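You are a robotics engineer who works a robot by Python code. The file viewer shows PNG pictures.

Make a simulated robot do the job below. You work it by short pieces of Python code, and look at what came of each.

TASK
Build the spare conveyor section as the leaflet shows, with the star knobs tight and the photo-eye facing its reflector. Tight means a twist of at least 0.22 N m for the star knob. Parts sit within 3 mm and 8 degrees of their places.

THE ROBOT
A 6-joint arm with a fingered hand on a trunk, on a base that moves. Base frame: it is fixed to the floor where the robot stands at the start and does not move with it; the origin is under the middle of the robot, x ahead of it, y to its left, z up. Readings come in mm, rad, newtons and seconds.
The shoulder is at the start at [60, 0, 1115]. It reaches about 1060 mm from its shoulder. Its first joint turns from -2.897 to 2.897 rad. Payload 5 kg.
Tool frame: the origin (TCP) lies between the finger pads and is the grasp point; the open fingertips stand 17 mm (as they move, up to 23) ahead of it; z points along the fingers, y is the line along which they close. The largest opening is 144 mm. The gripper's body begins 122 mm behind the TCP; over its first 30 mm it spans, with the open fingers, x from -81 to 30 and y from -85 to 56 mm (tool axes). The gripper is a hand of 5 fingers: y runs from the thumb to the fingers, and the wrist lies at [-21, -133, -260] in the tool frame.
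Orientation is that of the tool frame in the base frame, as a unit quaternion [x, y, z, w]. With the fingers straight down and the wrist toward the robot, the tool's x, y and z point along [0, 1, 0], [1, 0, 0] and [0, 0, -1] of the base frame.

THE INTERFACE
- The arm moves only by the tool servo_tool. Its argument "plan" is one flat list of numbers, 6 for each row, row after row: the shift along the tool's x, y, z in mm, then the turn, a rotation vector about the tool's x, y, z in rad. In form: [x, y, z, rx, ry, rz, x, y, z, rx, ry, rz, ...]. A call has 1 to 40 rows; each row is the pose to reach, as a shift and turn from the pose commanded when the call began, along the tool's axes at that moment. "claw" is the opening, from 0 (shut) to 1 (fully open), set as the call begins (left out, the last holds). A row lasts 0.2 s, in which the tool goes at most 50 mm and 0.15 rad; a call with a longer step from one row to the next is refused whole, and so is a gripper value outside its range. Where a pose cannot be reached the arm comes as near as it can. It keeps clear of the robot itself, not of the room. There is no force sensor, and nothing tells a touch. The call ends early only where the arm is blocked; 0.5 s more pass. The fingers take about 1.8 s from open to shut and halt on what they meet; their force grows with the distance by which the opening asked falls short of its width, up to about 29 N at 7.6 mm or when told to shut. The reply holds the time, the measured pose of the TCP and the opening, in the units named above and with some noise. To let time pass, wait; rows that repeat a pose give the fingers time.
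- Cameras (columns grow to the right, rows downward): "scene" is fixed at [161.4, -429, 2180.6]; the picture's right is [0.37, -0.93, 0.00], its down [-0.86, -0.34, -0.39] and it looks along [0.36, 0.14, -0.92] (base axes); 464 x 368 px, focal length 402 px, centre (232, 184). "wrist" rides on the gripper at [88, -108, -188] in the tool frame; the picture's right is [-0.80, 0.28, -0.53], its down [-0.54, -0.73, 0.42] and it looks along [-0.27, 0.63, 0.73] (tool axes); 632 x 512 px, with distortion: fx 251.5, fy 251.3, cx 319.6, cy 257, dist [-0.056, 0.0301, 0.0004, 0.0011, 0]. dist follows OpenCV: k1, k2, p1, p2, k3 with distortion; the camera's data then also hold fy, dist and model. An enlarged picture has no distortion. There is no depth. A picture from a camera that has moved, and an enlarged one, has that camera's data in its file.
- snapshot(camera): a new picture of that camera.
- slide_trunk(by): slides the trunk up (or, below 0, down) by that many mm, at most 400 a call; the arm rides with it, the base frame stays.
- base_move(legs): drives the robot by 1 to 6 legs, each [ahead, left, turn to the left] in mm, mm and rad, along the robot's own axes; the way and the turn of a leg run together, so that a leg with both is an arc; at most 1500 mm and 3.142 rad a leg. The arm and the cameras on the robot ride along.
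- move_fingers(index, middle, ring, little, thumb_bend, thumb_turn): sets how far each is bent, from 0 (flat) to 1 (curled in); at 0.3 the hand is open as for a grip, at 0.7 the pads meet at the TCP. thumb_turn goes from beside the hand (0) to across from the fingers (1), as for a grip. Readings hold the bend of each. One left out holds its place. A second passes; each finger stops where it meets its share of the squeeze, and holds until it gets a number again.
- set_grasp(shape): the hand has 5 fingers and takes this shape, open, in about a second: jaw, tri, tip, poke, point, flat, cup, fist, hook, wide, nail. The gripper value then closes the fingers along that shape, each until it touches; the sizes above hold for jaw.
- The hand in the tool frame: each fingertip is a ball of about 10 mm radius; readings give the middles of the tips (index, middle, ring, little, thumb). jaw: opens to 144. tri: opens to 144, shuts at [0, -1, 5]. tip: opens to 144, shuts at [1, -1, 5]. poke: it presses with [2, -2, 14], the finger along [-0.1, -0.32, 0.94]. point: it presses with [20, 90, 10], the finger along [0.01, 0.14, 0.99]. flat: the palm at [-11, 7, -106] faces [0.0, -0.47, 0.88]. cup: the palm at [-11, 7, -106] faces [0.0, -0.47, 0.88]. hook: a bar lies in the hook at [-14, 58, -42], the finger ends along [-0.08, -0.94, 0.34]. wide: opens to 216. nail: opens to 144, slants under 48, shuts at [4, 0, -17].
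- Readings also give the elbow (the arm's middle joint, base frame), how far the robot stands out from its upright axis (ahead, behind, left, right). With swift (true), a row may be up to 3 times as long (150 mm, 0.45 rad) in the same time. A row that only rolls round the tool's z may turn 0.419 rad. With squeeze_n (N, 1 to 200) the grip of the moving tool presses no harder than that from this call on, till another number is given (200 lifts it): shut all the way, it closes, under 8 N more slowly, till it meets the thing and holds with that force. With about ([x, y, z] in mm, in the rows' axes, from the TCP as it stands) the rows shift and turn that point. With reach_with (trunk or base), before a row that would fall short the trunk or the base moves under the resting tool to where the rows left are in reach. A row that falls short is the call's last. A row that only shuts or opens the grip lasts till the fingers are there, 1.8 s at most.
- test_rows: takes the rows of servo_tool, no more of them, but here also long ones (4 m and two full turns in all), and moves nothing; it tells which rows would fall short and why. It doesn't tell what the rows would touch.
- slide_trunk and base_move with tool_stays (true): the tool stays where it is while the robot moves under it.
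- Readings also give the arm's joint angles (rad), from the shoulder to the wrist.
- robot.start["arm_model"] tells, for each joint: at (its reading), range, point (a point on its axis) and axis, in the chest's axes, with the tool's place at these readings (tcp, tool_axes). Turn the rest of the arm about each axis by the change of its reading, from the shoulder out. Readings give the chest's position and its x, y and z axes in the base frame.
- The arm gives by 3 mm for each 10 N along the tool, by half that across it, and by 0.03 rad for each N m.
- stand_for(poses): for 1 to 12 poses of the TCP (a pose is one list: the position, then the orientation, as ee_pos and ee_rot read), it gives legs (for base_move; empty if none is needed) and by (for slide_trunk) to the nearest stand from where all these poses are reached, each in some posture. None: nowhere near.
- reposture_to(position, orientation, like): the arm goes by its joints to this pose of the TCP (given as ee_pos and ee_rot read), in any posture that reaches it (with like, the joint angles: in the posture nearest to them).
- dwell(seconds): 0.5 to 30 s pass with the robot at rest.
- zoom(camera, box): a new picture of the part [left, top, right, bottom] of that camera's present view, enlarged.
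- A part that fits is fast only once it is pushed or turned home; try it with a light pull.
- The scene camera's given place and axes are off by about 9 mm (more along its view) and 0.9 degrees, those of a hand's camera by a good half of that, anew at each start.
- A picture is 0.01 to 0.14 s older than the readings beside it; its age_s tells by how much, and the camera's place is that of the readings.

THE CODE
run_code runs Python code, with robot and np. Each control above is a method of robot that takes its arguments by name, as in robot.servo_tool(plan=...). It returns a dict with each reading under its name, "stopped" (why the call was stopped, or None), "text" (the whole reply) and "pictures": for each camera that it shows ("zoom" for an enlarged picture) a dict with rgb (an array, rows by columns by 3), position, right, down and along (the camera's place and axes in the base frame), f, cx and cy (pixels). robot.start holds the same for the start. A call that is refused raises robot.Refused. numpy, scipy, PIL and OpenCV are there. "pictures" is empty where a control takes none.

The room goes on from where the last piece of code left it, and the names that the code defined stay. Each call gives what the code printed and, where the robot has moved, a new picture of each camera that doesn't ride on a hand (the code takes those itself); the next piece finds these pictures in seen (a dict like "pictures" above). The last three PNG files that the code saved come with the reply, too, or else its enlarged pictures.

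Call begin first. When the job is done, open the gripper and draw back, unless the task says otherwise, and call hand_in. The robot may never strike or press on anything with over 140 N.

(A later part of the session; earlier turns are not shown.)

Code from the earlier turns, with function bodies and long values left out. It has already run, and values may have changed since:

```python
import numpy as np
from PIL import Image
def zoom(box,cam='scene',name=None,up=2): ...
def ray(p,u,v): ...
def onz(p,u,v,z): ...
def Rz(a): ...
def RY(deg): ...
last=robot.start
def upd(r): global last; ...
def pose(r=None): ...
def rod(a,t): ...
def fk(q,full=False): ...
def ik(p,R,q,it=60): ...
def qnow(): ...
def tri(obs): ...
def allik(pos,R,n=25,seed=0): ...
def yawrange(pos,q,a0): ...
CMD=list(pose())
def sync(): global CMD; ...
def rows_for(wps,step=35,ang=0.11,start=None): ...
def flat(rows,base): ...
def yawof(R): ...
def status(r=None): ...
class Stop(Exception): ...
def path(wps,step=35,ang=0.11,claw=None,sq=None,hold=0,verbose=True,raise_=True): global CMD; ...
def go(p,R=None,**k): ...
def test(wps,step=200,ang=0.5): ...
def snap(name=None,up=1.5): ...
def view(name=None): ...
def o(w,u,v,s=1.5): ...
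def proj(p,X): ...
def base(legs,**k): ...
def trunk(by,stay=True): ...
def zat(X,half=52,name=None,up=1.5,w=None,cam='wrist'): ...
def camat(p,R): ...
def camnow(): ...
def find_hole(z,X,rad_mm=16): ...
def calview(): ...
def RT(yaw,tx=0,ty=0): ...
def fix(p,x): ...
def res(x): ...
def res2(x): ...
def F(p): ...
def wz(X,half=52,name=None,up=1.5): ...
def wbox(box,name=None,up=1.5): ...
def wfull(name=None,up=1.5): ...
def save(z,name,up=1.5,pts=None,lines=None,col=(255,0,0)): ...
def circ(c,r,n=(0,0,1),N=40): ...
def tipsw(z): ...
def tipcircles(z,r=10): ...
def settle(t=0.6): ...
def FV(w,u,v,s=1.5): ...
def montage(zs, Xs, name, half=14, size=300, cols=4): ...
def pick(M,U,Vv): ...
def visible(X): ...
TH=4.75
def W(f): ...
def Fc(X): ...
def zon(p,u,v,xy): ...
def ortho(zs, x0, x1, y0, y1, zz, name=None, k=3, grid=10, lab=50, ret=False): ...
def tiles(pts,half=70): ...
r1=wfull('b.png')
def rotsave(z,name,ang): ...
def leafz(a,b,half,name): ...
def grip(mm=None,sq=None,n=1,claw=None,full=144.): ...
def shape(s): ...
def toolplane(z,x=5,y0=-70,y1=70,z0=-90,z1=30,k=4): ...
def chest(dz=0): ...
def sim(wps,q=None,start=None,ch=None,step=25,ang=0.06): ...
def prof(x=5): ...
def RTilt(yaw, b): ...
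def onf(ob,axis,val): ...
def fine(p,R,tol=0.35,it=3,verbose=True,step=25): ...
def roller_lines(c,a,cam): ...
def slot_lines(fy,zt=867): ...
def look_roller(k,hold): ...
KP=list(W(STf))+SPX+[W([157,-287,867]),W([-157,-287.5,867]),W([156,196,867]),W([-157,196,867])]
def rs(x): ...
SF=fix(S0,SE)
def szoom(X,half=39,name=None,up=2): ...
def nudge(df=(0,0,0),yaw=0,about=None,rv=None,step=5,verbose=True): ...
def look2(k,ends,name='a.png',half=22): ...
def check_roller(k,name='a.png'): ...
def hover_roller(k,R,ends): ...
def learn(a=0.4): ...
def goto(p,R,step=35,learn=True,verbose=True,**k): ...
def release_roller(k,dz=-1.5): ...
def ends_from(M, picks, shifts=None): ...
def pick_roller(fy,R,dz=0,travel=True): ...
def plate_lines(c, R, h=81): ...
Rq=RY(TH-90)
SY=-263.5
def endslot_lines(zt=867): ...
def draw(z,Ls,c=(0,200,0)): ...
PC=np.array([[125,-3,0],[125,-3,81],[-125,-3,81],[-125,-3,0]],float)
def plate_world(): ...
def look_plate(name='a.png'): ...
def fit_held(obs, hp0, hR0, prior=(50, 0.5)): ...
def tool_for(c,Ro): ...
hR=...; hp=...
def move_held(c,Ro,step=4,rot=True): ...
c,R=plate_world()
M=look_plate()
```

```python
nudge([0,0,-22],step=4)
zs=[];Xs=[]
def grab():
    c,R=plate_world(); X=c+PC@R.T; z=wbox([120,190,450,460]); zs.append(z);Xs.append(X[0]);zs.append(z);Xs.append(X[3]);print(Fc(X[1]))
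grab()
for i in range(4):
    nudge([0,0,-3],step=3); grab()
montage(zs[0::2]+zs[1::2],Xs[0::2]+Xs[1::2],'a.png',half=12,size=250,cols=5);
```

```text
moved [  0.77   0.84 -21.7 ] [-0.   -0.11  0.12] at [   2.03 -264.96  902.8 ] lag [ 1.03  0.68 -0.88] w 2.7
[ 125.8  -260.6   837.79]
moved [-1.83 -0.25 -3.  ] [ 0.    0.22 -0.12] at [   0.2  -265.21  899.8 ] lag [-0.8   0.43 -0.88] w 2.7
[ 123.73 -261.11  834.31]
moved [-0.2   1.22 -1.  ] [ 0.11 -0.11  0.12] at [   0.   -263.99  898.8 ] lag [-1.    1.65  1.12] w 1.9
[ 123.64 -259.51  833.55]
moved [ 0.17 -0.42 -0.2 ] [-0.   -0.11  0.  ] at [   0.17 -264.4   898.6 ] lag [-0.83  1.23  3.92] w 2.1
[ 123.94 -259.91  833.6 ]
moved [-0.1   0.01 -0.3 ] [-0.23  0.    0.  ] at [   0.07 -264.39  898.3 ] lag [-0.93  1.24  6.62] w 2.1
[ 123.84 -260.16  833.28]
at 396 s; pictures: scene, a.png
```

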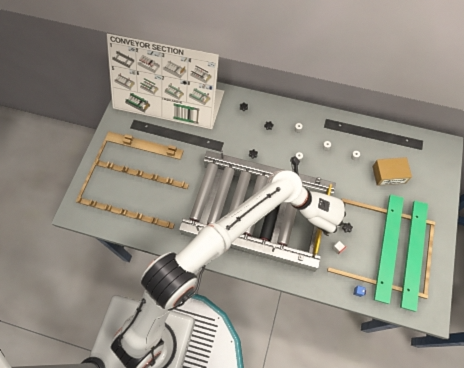

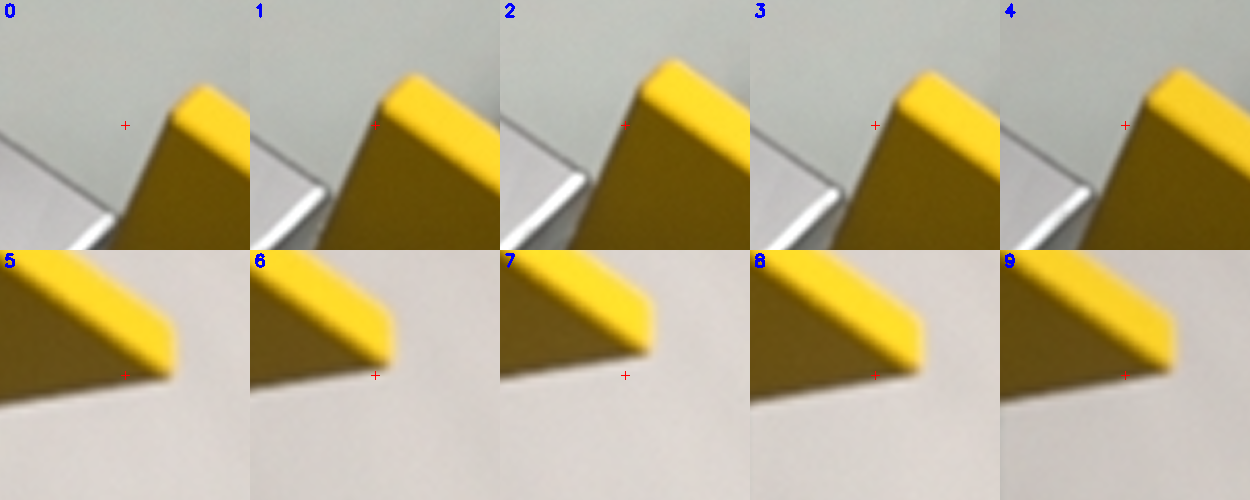

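```python
nudge([0,0,6],step=3)
grip(30,n=3)
go(CMD[0]+[0,0,40],step=10,verbose=False)
goto(W([-60,-230,1010]),RY(TH-60))
ctop=W([0,SY,914])
t=tiles(W([[x,SY,900] for x in (120,0,-120)]),50); e=wfull('c.png')
s=szoom(W([0,SY,880]),50)
ims=[ortho(q,-165,165,SY-35,SY+35,zz,k=3) for q,zz in (([e]+t,913),([s],913),([e]+t,867),([s],867))]
Image.fromarray(np.hstack(ims)).save('a.png')
```

```text
moved [-0.1   0.01  0.5 ] [0.12 0.12 0.11] at [  -0.03 -264.38  898.8 ] lag [-1.03  1.25  1.12] w 1.9
grip w 30.9 tips [[11.7, 24.9, 5.1], [-11.7, 25.0, 5.8], [-35.1, -9.7, -79.3], [-50.5, -12.3, -88.2], [-0.4, -26.4, 4.3]] bend [0.62, 0.62, 0.95, 0.96, 0.61, 1.0]
at [ -61.79 -229.95 1009.  ] err [-1.79  0.05 -1.  ] rot [-0.09 -0.14  0.16] w 30.9 q [ 0.67  0.1   1.65 -0.58  0.94  0.3 ]
at 403 s; pictures: scene, c.png, a.png
```

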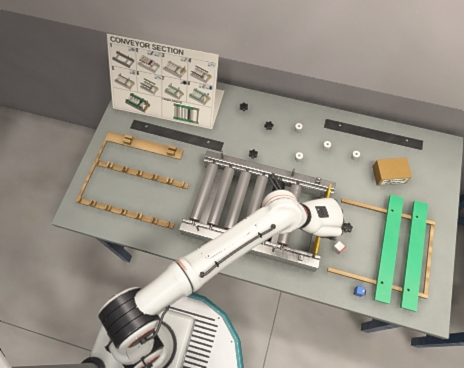

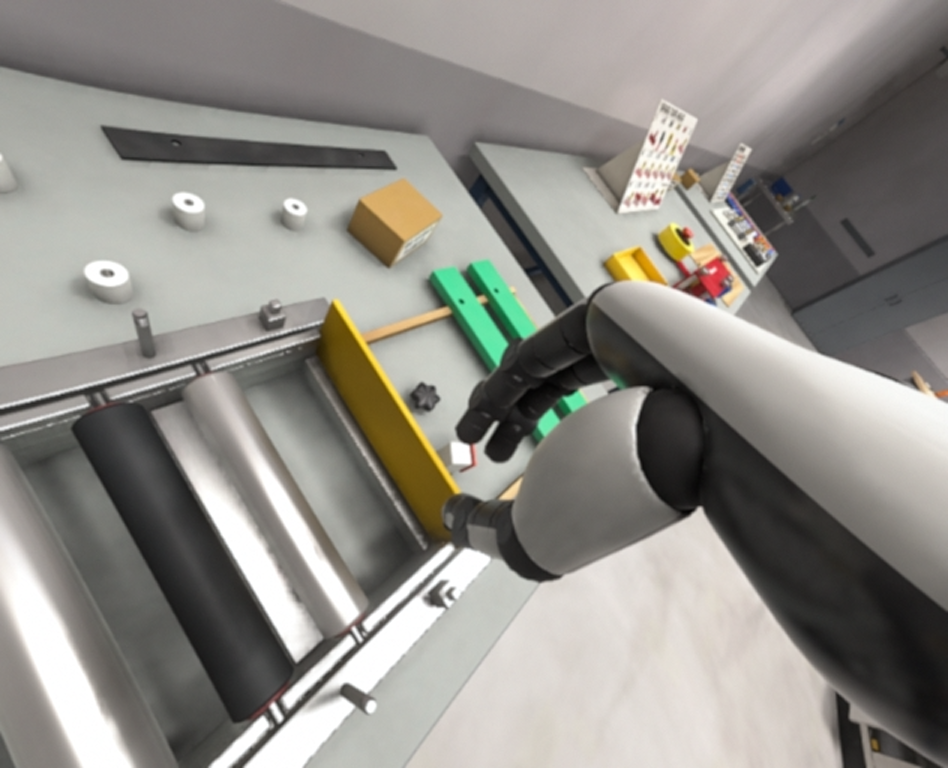

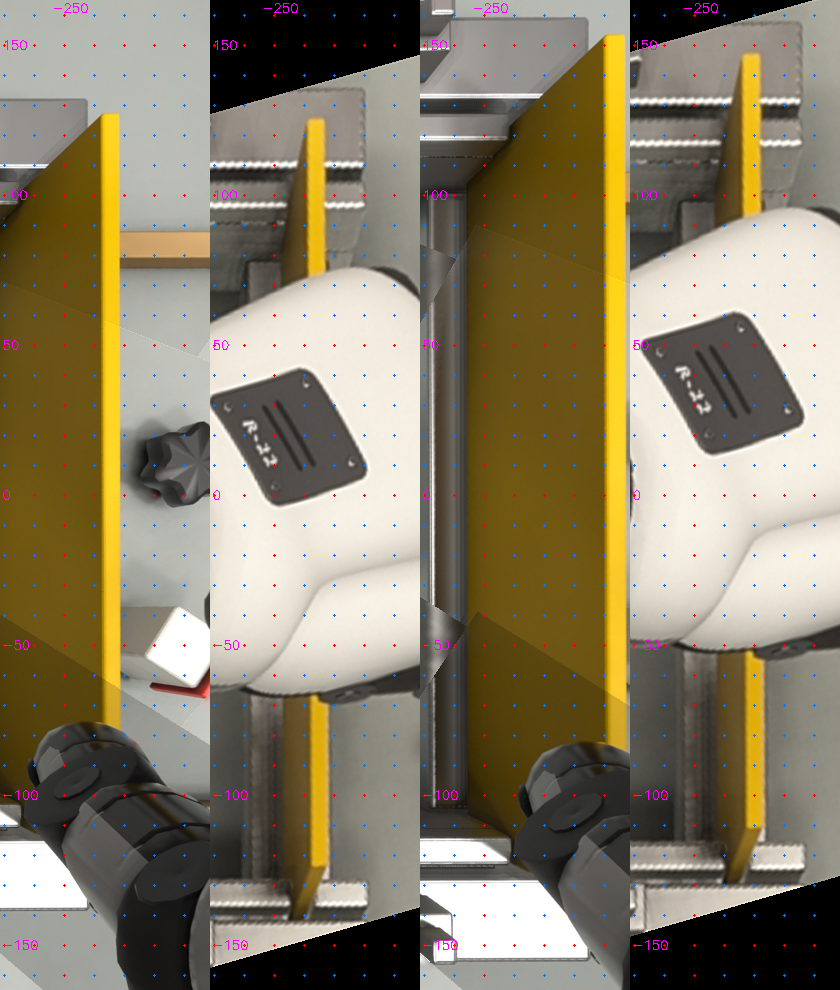

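```python
path([(W([0,0,1020]),RY(TH-30)),(W([150,200,1000]),RY(TH-40))],verbose=False)
goto(W([190,190,990]),RY(TH-40))
e=wfull('c.png');print(Fc(e['position']))
k1=tiles(W([[x,y,803] for x,y in ((220,120),(220,220),(220,320),(220,420),(220,490),(150,320),(280,260))]),60)
a=ortho([e]+k1,110,310,90,520,803,k=3)
goto(W([200,260,980]),RY(TH+15))
e=wfull();print(Fc(e['position']))
k2=tiles(W([[x,y,803] for x,y in ((220,120),(220,220),(220,320),(220,420),(220,490),(150,320),(280,260))]),60)
b=ortho([e]+k2,110,310,90,520,803,k=3)
Image.fromarray(np.vstack([a,b])).save('a.png')
```

```text
at [189.55 191.28 990.5 ] err [-0.45  1.28  0.5 ] rot [-0.15  0.06  0.02] w 30.9 q [-0.13  0.49  1.17 -0.89  1.27  0.65]
[ 169.32  327.2  1179.86]
at [200.41 260.32 981.  ] err [0.41 0.32 1.  ] rot [0.31 0.19 0.04] w 30.9 q [-0.03  0.49  1.2  -0.08  0.96 -0.54]
[  78.06  321.27 1168.38]
at 410 s; pictures: scene, c.png, a.png
```

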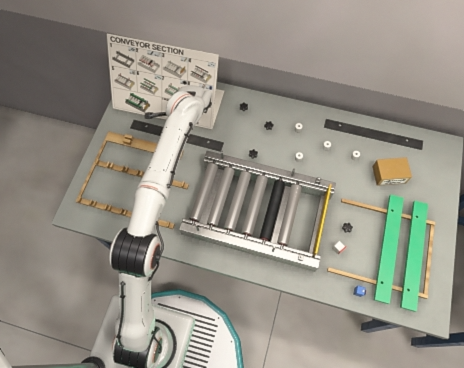

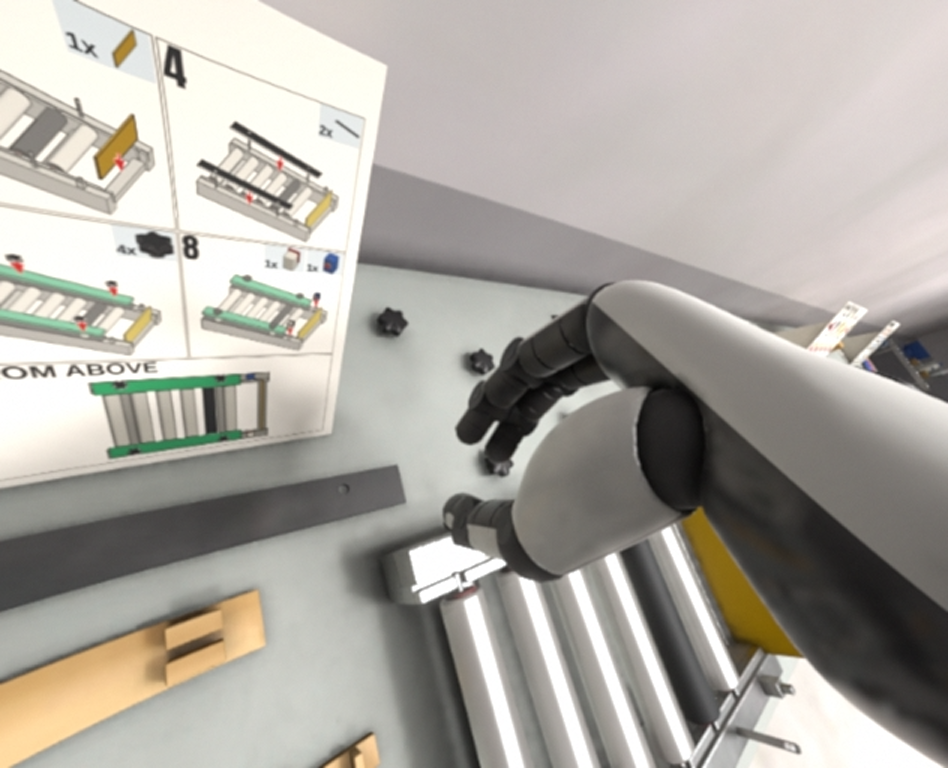

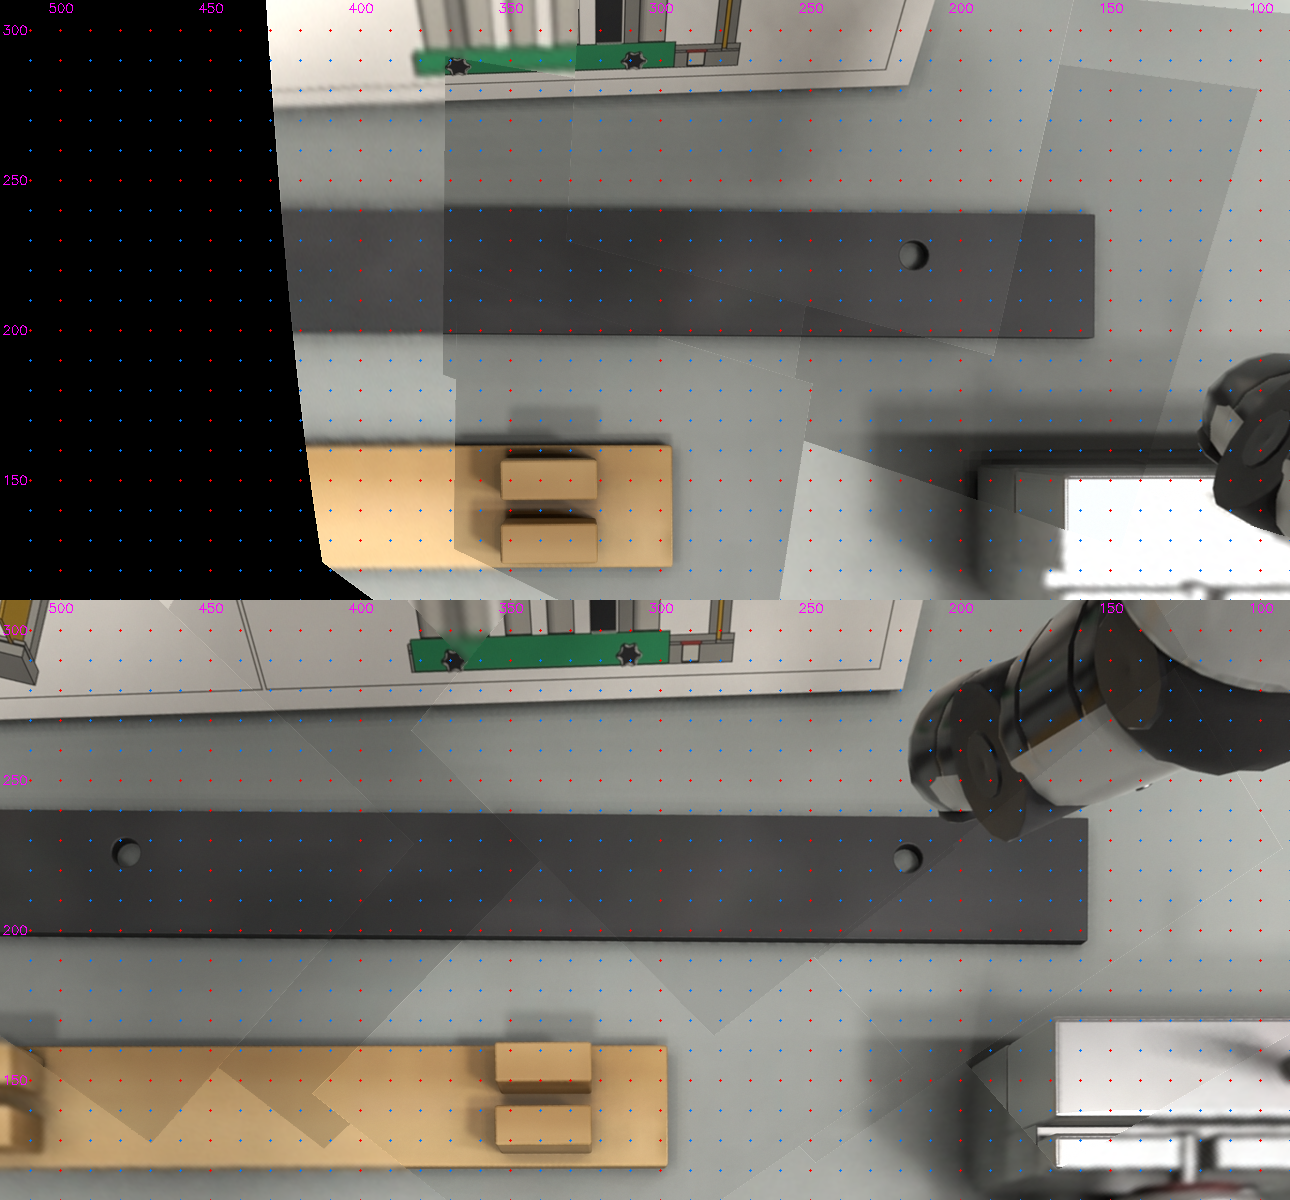

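```python
lt=tri([(k1[0]|{} if 0 else F(camat(*k1[0]['tool'])),387/1.5,65/1.5),(r1,667/1.5,253/1.5)]);print(Fc(lt[0]),lt[1])
shape('nail');grip(47,n=3)
Rs=RY(TH+0.35)
goto(W([214,272,900]),Rs)
def tipmid():
    t=np.array(last['fingertips']); return (t[0]+t[4])/2
print(tipmid())
goto(W([218.2,270,830]),Rs,step=12)
z=wbox([180,170,460,420],'a.png');s=szoom(W([218,270,830]),39,'b.png')
```

```text
[ 436.84  222.71 1062.15] [1.07 1.07]
nail 135.7 [[-0.4, 78.5, 4.0], [-13.8, -5.2, -64.3], [-34.8, -10.3, -77.7], [-51.3, -11.5, -87.6], [0.3, -82.2, 3.5]] [0.31, 0.92, 0.95, 0.96, 0.32, 0.97]
grip w 44.5 tips [[1.7, 32.4, -15.7], [-11.9, -5.0, -67.0], [-34.8, -10.3, -77.7], [-52.3, -11.3, -88.8], [0.8, -34.8, -18.0]] bend [0.67, 0.93, 0.95, 0.96, 0.48, 1.0]
at [215.69 270.39 899.3 ] err [ 1.69 -1.61 -0.7 ] rot [-0.24  0.09  0.01] w 44.6 q [-0.1   0.54  1.32 -0.31  0.75 -0.01]
[  1.25  -1.2  -16.85]
at [220.43 269.49 830.  ] err [ 2.23 -0.51  0.  ] rot [-0.01 -0.16 -0.48] w 44.6 q [-0.1   0.61  1.39 -0.3   0.58  0.09]
at 418 s; pictures: scene, a.png, b.png
```

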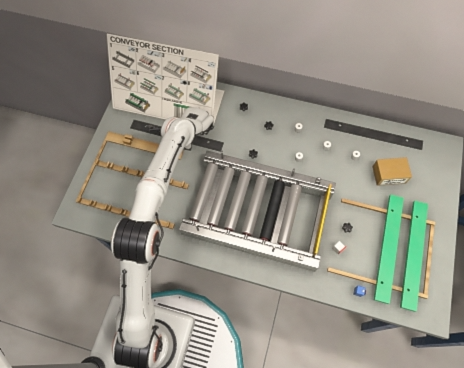

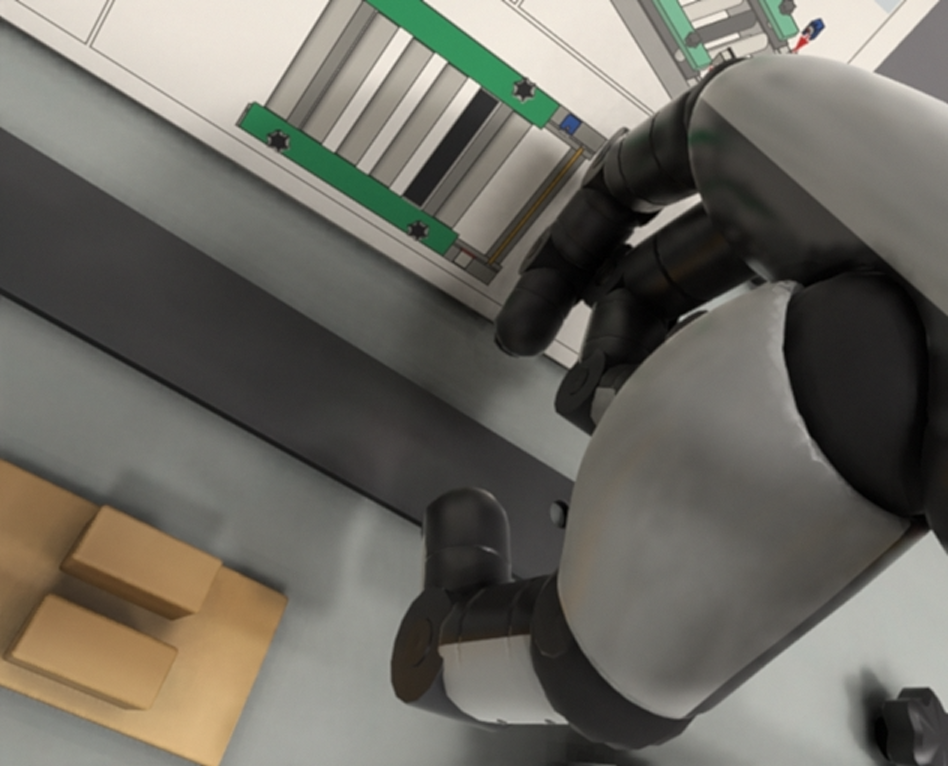

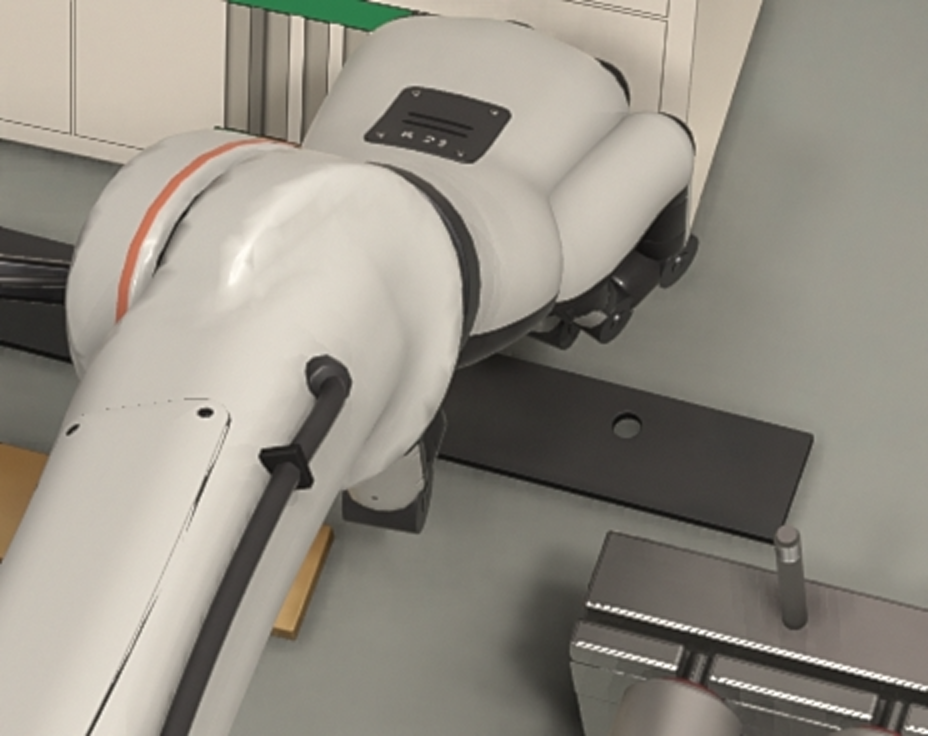

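```python
goto(W([219.2,270,803]),Rs,step=8)
def touch_down(maxd,step=1.5,thr=1.6,verbose=True):
    l0=(pose()[0]-CMD[0])[2]; d=0
    while d<maxd:
        nudge([0,0,-step],step=3,verbose=False); d+=step; l=(pose()[0]-CMD[0])[2]
        t=np.array(last['fingertips'])
        if verbose: print('cmd z %.1f z %.1f lag %.1f'%(CMD[0][2],pose()[0][2],l),t[0],t[4])
        if l>thr: return True
    return False
nudge([0,0,-5]);touch_down(9,thr=1.5)
z=wbox([220,200,420,380],'a.png')
```

```text
at [219.62 269.36 803.2 ] err [ 0.42 -0.64  0.2 ] rot [-0.08 -0.08  0.17] w 44.6 q [-0.1   0.64  1.41 -0.29  0.53  0.1 ]
moved [ 0.22  0.18 -5.6 ] [0. 0. 0.] at [219.84 269.54 797.6 ] lag [ 0.47 -0.2  -0.48] w 44.6
cmd z 796.6 z 796.9 lag 0.3 [  1.7  32.4 -15.7] [  0.8 -34.8 -18. ]
cmd z 795.1 z 795.6 lag 0.5 [  1.7  32.4 -15.7] [  0.8 -34.8 -18. ]
cmd z 793.6 z 794.9 lag 1.3 [  1.7  32.4 -15.7] [  0.8 -34.8 -18. ]
cmd z 792.1 z 794.7 lag 2.6 [  1.7  32.4 -15.7] [  0.8 -34.8 -18. ]
at 425 s; pictures: scene, a.png
```

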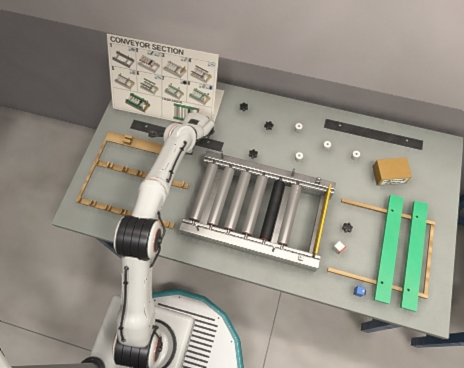

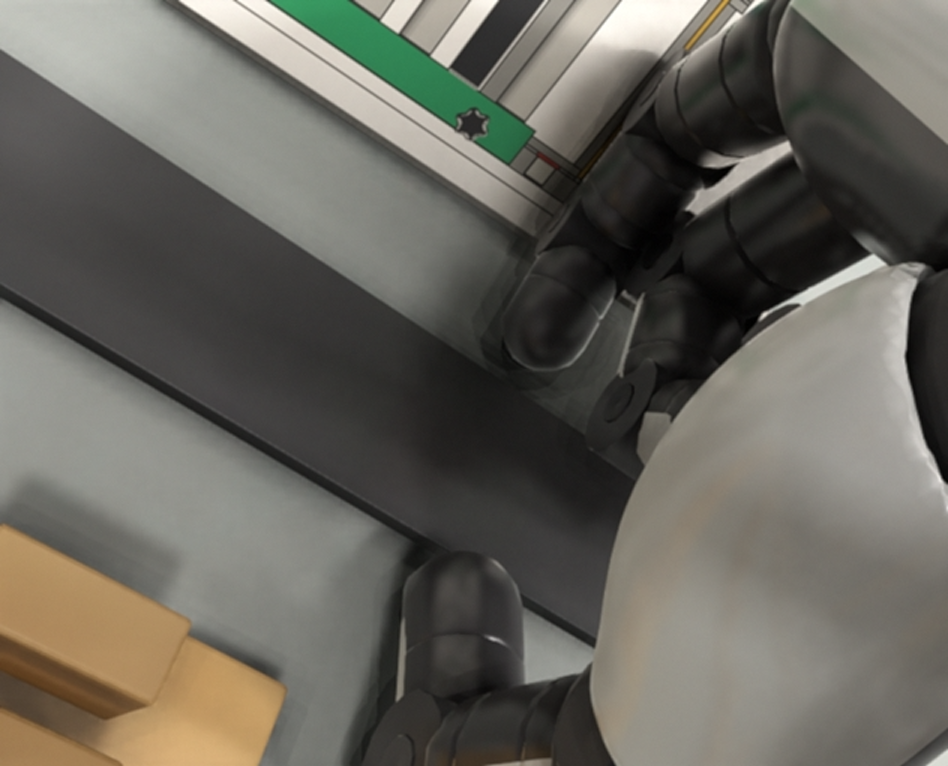

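```python
nudge([0,0,1.2],verbose=False)
grip(0,sq=8,n=6);settle();status()
z=wbox([220,200,420,380],'a.png')
```

```text
grip w 33.3 tips [[2.9, 26.6, -16.4], [-12.2, -2.2, -82.5], [-34.6, -7.3, -92.1], [-52.2, -7.7, -99.1], [2.4, -29.8, -17.6]] bend [0.71, 1.0, 1.0, 1.0, 0.48, 1.0]
t 429.0 p [817.   14.2 794.6] yaw 5.1 err [-0.72  0.84  1.32] [-0.05  0.11 -0.06] w 33.3 q [-0.1   0.65  1.42 -0.29  0.51  0.11] chest z 958.1
at 429 s; pictures: scene, a.png
```

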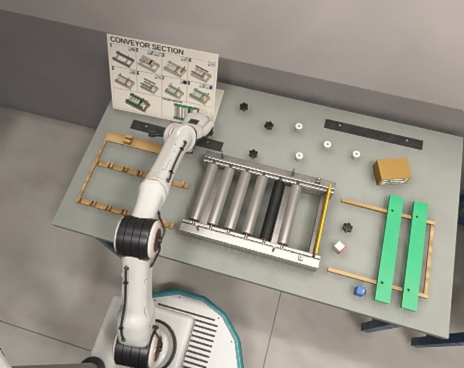

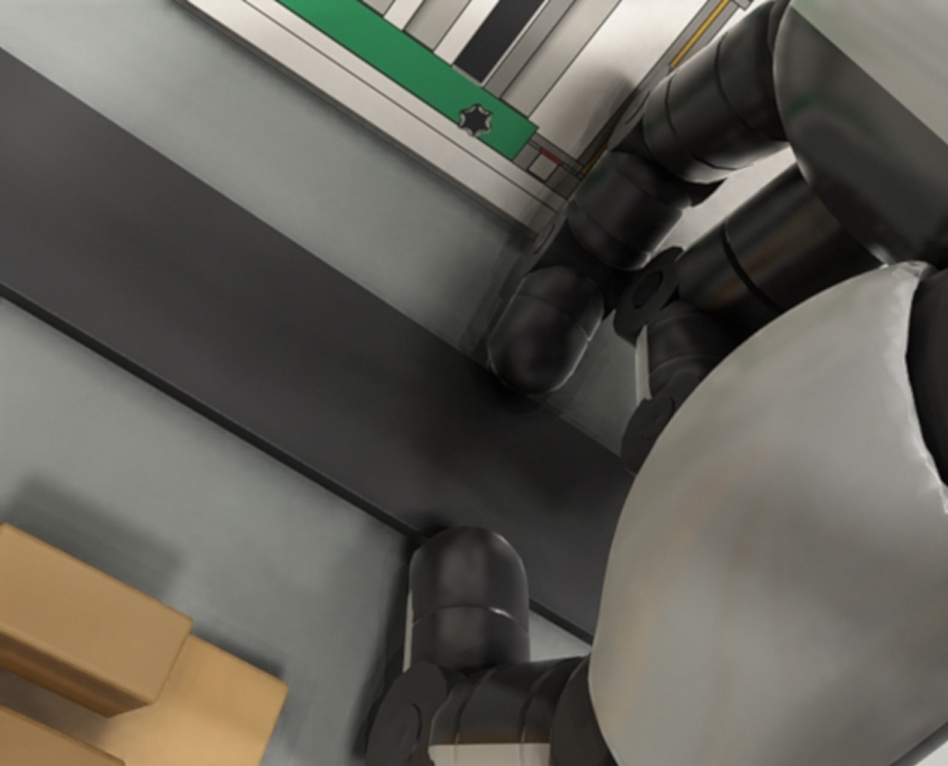

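```python
print([Fc(onz(SF,u,v,820)) for u,v in ((253.5,154),(268.7,125.5),(244,106.5),(347.5,227.5))])
nudge([0,0,1.3],verbose=False)
nudge([-6,-75,0],step=6)
print(last['fingertips'][0],last['fingertips'][4])
s=szoom(W([218,230,803]),70)
e=wfull();k=tiles(W([[215,y,803] for y in (300,400,470)]),60)
Image.fromarray(np.vstack([ortho([s],150,290,50,500,804,k=3),ortho([e]+k,150,290,50,500,804,k=3)])).save('a.png')
```

```text
[array([212.76,  31.64, 820.  ]), array([350.3 ,   7.19, 820.  ]), array([409.58, 124.87, 820.  ]), array([  22.42, -361.91,  820.  ])]
moved [ -4.46 -66.96   0.5 ] [-1.87 -0.01 -1.29] at [215.04 203.31 796.  ] lag [1.67 8.57 1.42] w 33.0
[3.8, 25.5, -15.8] [7.3, -29.7, -17.5]
at 434 s; pictures: scene, a.png
```

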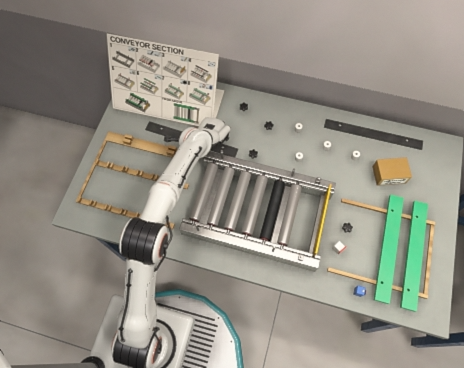

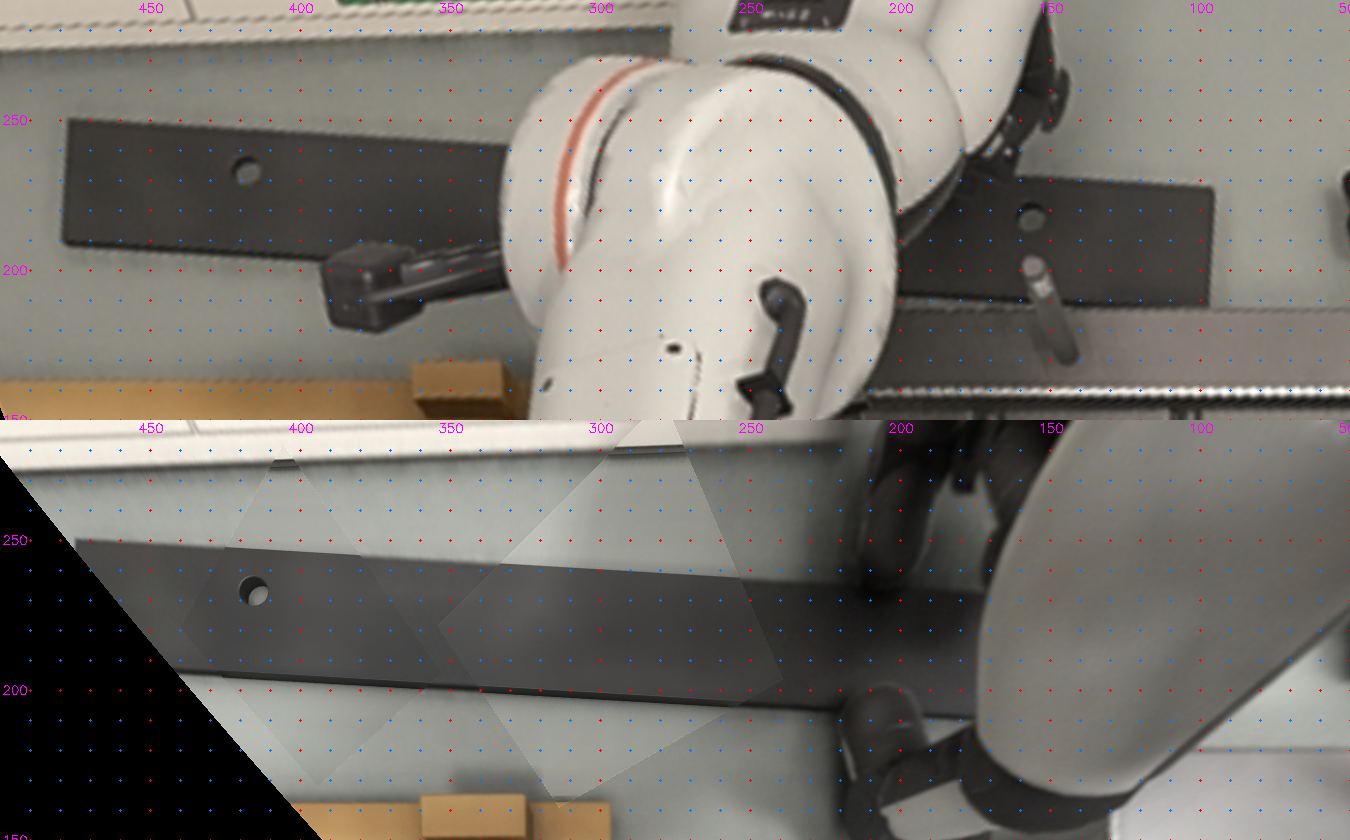

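```python
nudge([1,14,0],step=5)
grip(47,n=4)
go(CMD[0]+[0,0,15],step=5,verbose=False)
goto(W([212,240,900]),Rs,step=20)
goto(W([190,260,960]),Rs)
sz=[szoom(X) for X in KP]
M=montage(sz,KP,'b.png',half=15,size=250)
s=szoom(W([218,230,803]),70)
e=wfull();k=tiles(W([[215,y,803] for y in (150,230,300,400,470)]),60)
Image.fromarray(np.vstack([ortho([s],150,290,50,500,804,k=3),ortho([e]+k,150,290,50,500,804,k=3)])).save('a.png')
```

```text
moved [ 1.05  6.64 -0.5 ] [ 1.13 -0.04  0.65] at [216.09 209.95 795.5 ] lag [1.72 1.2  0.92] w 33.0
grip w 45.7 tips [[2.7, 33.5, -16.2], [-12.4, -4.7, -67.4], [-35.0, -10.4, -79.1], [-51.5, -11.0, -87.9], [1.0, -34.4, -18.7]] bend [0.67, 0.93, 0.95, 0.96, 0.48, 1.0]
at [211.6  239.22 899.5 ] err [-0.4  -0.78 -0.5 ] rot [-0.08  0.08  0.25] w 45.1 q [-0.05  0.52  1.35 -0.26  0.73 -0.08]
at [191.07 260.29 961.2 ] err [1.07 0.29 1.2 ] rot [ 0.16 -0.01 -0.32] w 45.1 q [-0.09  0.43  1.33 -0.32  0.86 -0.07]
at 442 s; pictures: scene, b.png, a.png
```

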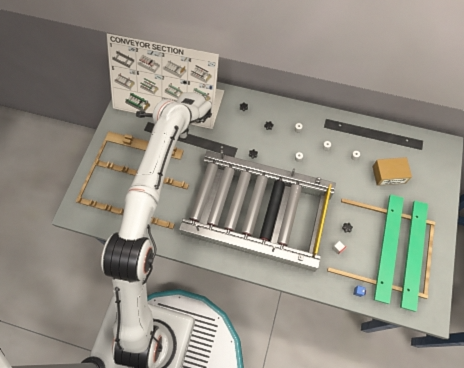

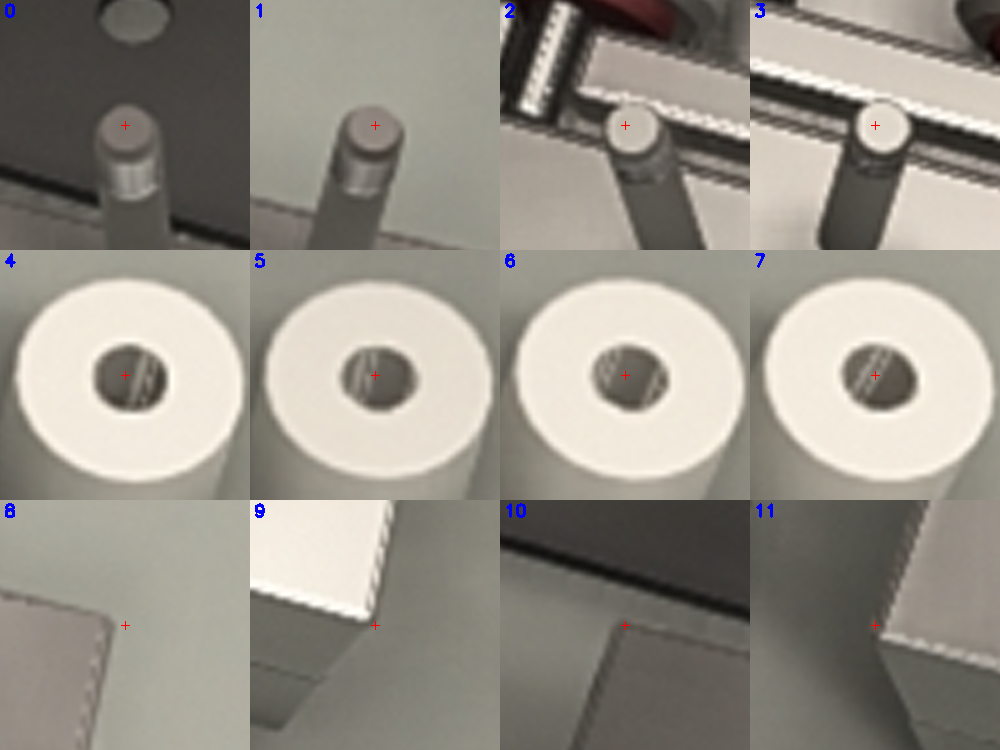

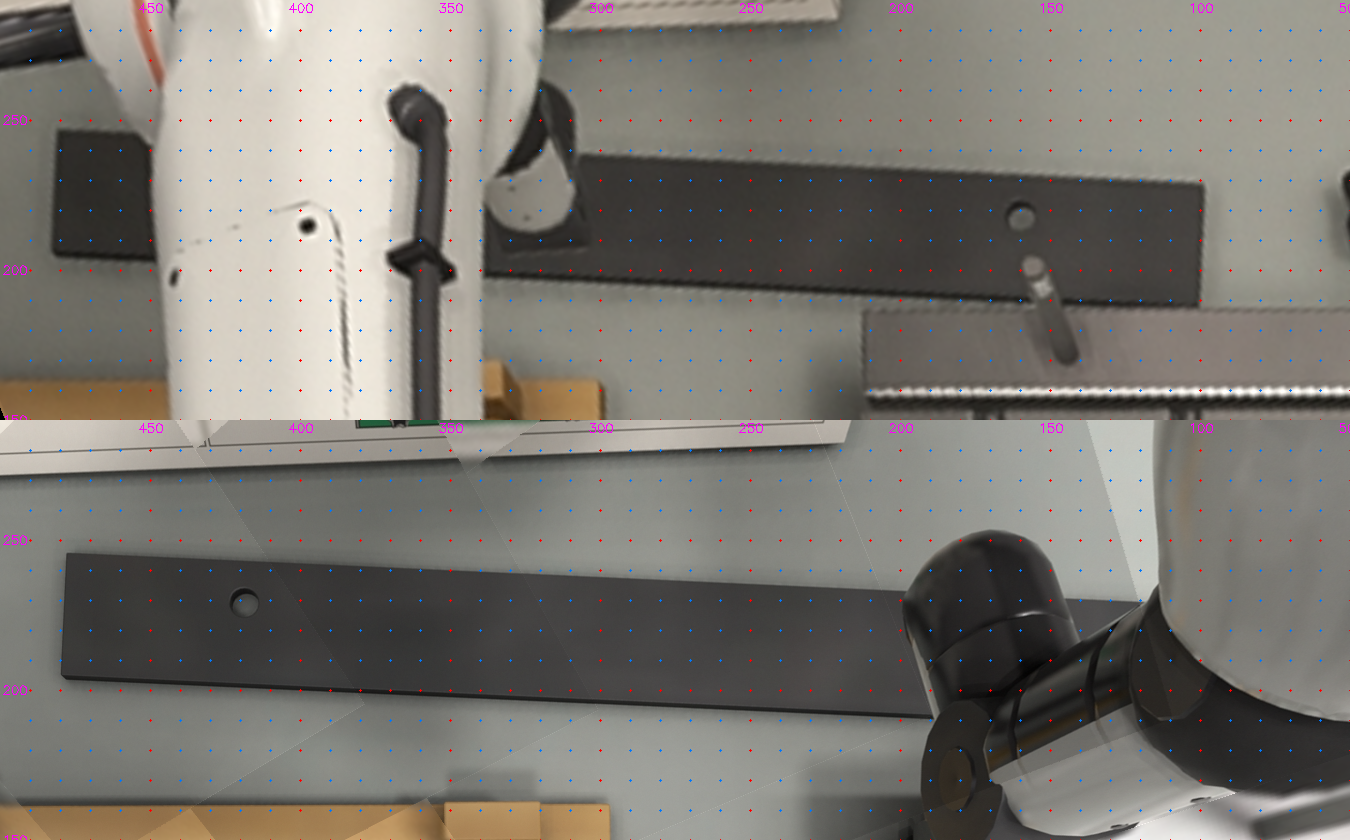

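```python
def nail_pick(cf,yaw,sq=8,zc=793.6):
    R=RY(yaw); p=W([cf[0],cf[1],0])-R@[2.7,-1.2,0]
    goto(p+[0,0,840],R,step=20); goto(p+[0,0,803],R,step=8)
    go(p+[0,0,zc],R,step=3,verbose=False);settle();status()
    grip(0,sq=sq,n=6);settle()
nail_pick((216.3,287.6),TH-2.62)
wbox([220,200,420,380],'b.png')
go(CMD[0]+[0,0,18],step=4);settle();print(last['fingertips'][0],last['fingertips'][4])
wfull('a.png');s=szoom(W([218,280,803]),70,'c.png')
```

```text
at [217.54 285.39 841.3 ] err [0.17 0.54 1.3 ] rot [ 0.24 -0.1  -0.02] w 45.1 q [-0.14  0.59  1.38 -0.39  0.62  0.2 ]
at [217.26 284.41 802.9 ] err [-0.12 -0.44 -0.1 ] rot [-0.16  0.01  0.14] w 45.1 q [-0.14  0.64  1.42 -0.41  0.54  0.27]
t 447.7 p [815.   28.9 795.3] yaw 2.1 err [0.52 0.65 1.7 ] [ 0.01 -0.32 -0.02] w 44.8 q [-0.14  0.64  1.43 -0.42  0.52  0.29] chest z 957.7 
grip w 34.4 tips [[3.3, 26.5, -14.7], [-11.9, -4.3, -79.7], [-34.8, -8.0, -89.9], [-52.0, -9.0, -97.7], [2.8, -29.1, -18.2]] bend [0.71, 0.99, 1.0, 1.0, 0.48, 1.0]
t 452.1 p [814.3  28.6 812.3] yaw 2.1 err [-0.18  0.35  0.7 ] [-0.08 -0.24 -0.02] w 33.7 q [-0.14  0.63  1.41 -0.41  0.56  0.26] chest z 957.7 
[3.1, 25.6, -16.6] [2.8, -29.1, -18.2]
at 453 s; pictures: scene, b.png, a.png, c.png
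```

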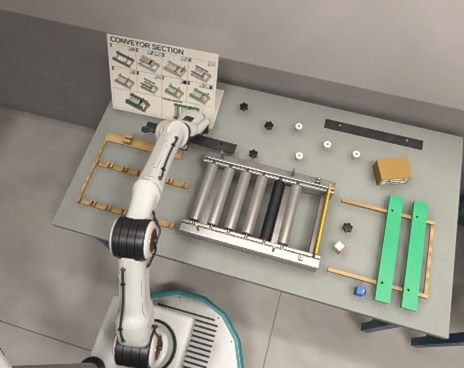

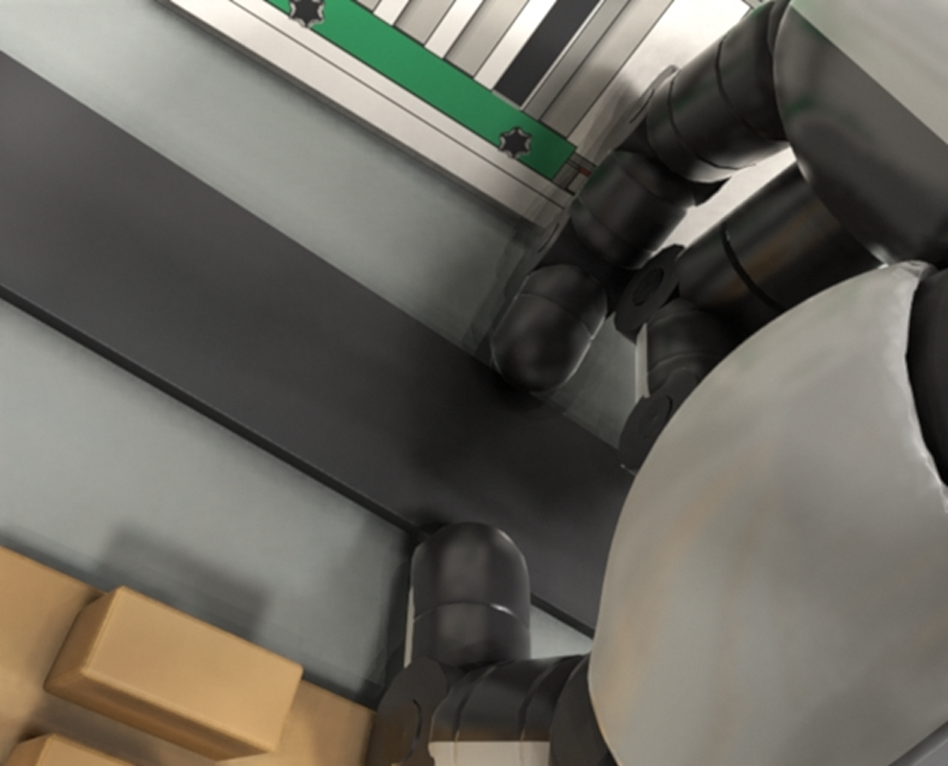

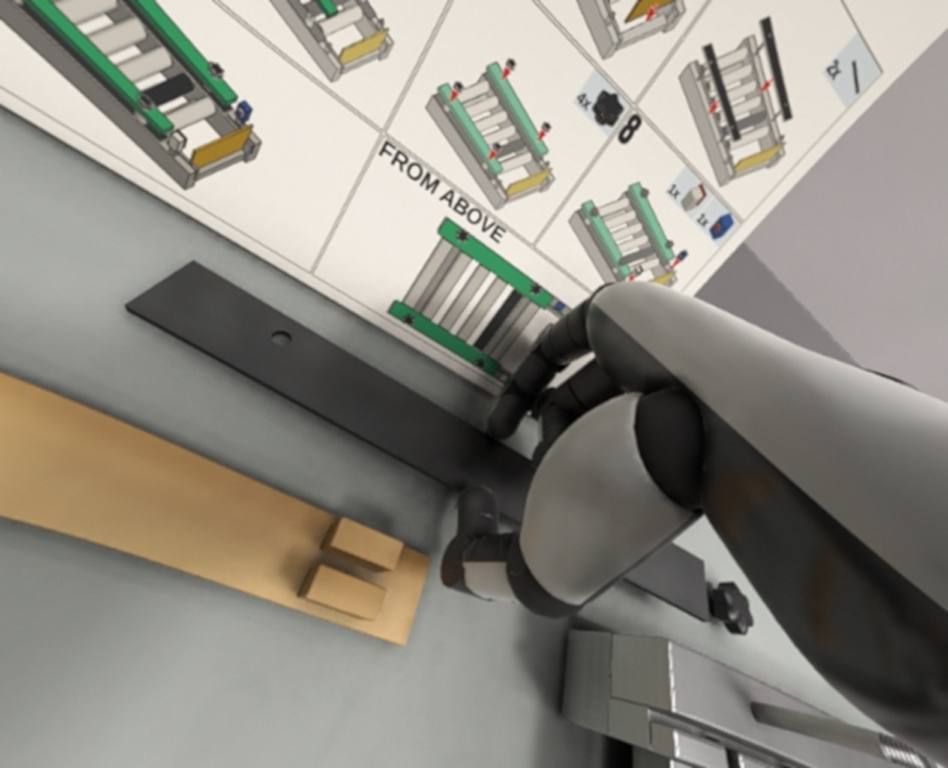

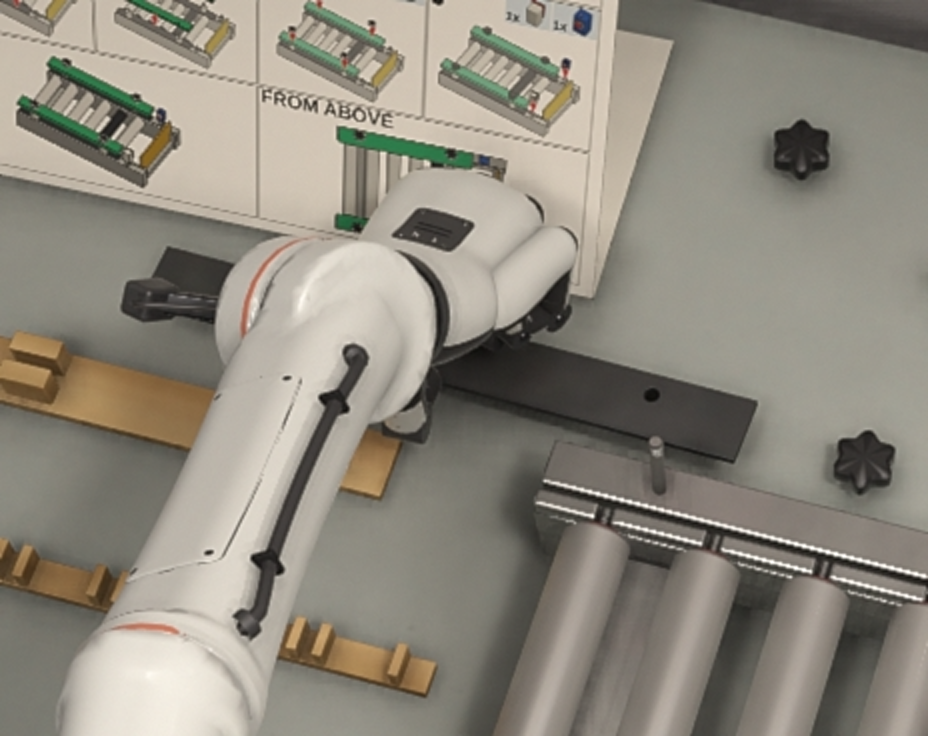

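```python
SPEC=dict(L=191,Wd=20.5,hx=131,hy=7.0,hr=4.8,T=4)
def strip_lines(c,R):
    S=SPEC;L=[[c+R@[a*S['L'],b*S['Wd'],0] for a,b in ((1,1),(1,-1),(-1,-1),(-1,1),(1,1))]]
    for s in (1,-1): L.append(circ(c+R@[s*S['hx'],S['hy'],0],S['hr'],R[:,2]))
    return L
hp,hR=np.array([2.7,-1.5,-9.]),np.eye(3)
c,R=plate_world()
z=wbox([60,130,540,470]);save(z,'a.png',up=2,lines=strip_lines(c,R))
s=szoom(c,70);save(s,'b.png',up=2,lines=strip_lines(c,R))
```

```text
at 453 s; pictures: a.png, b.png
```

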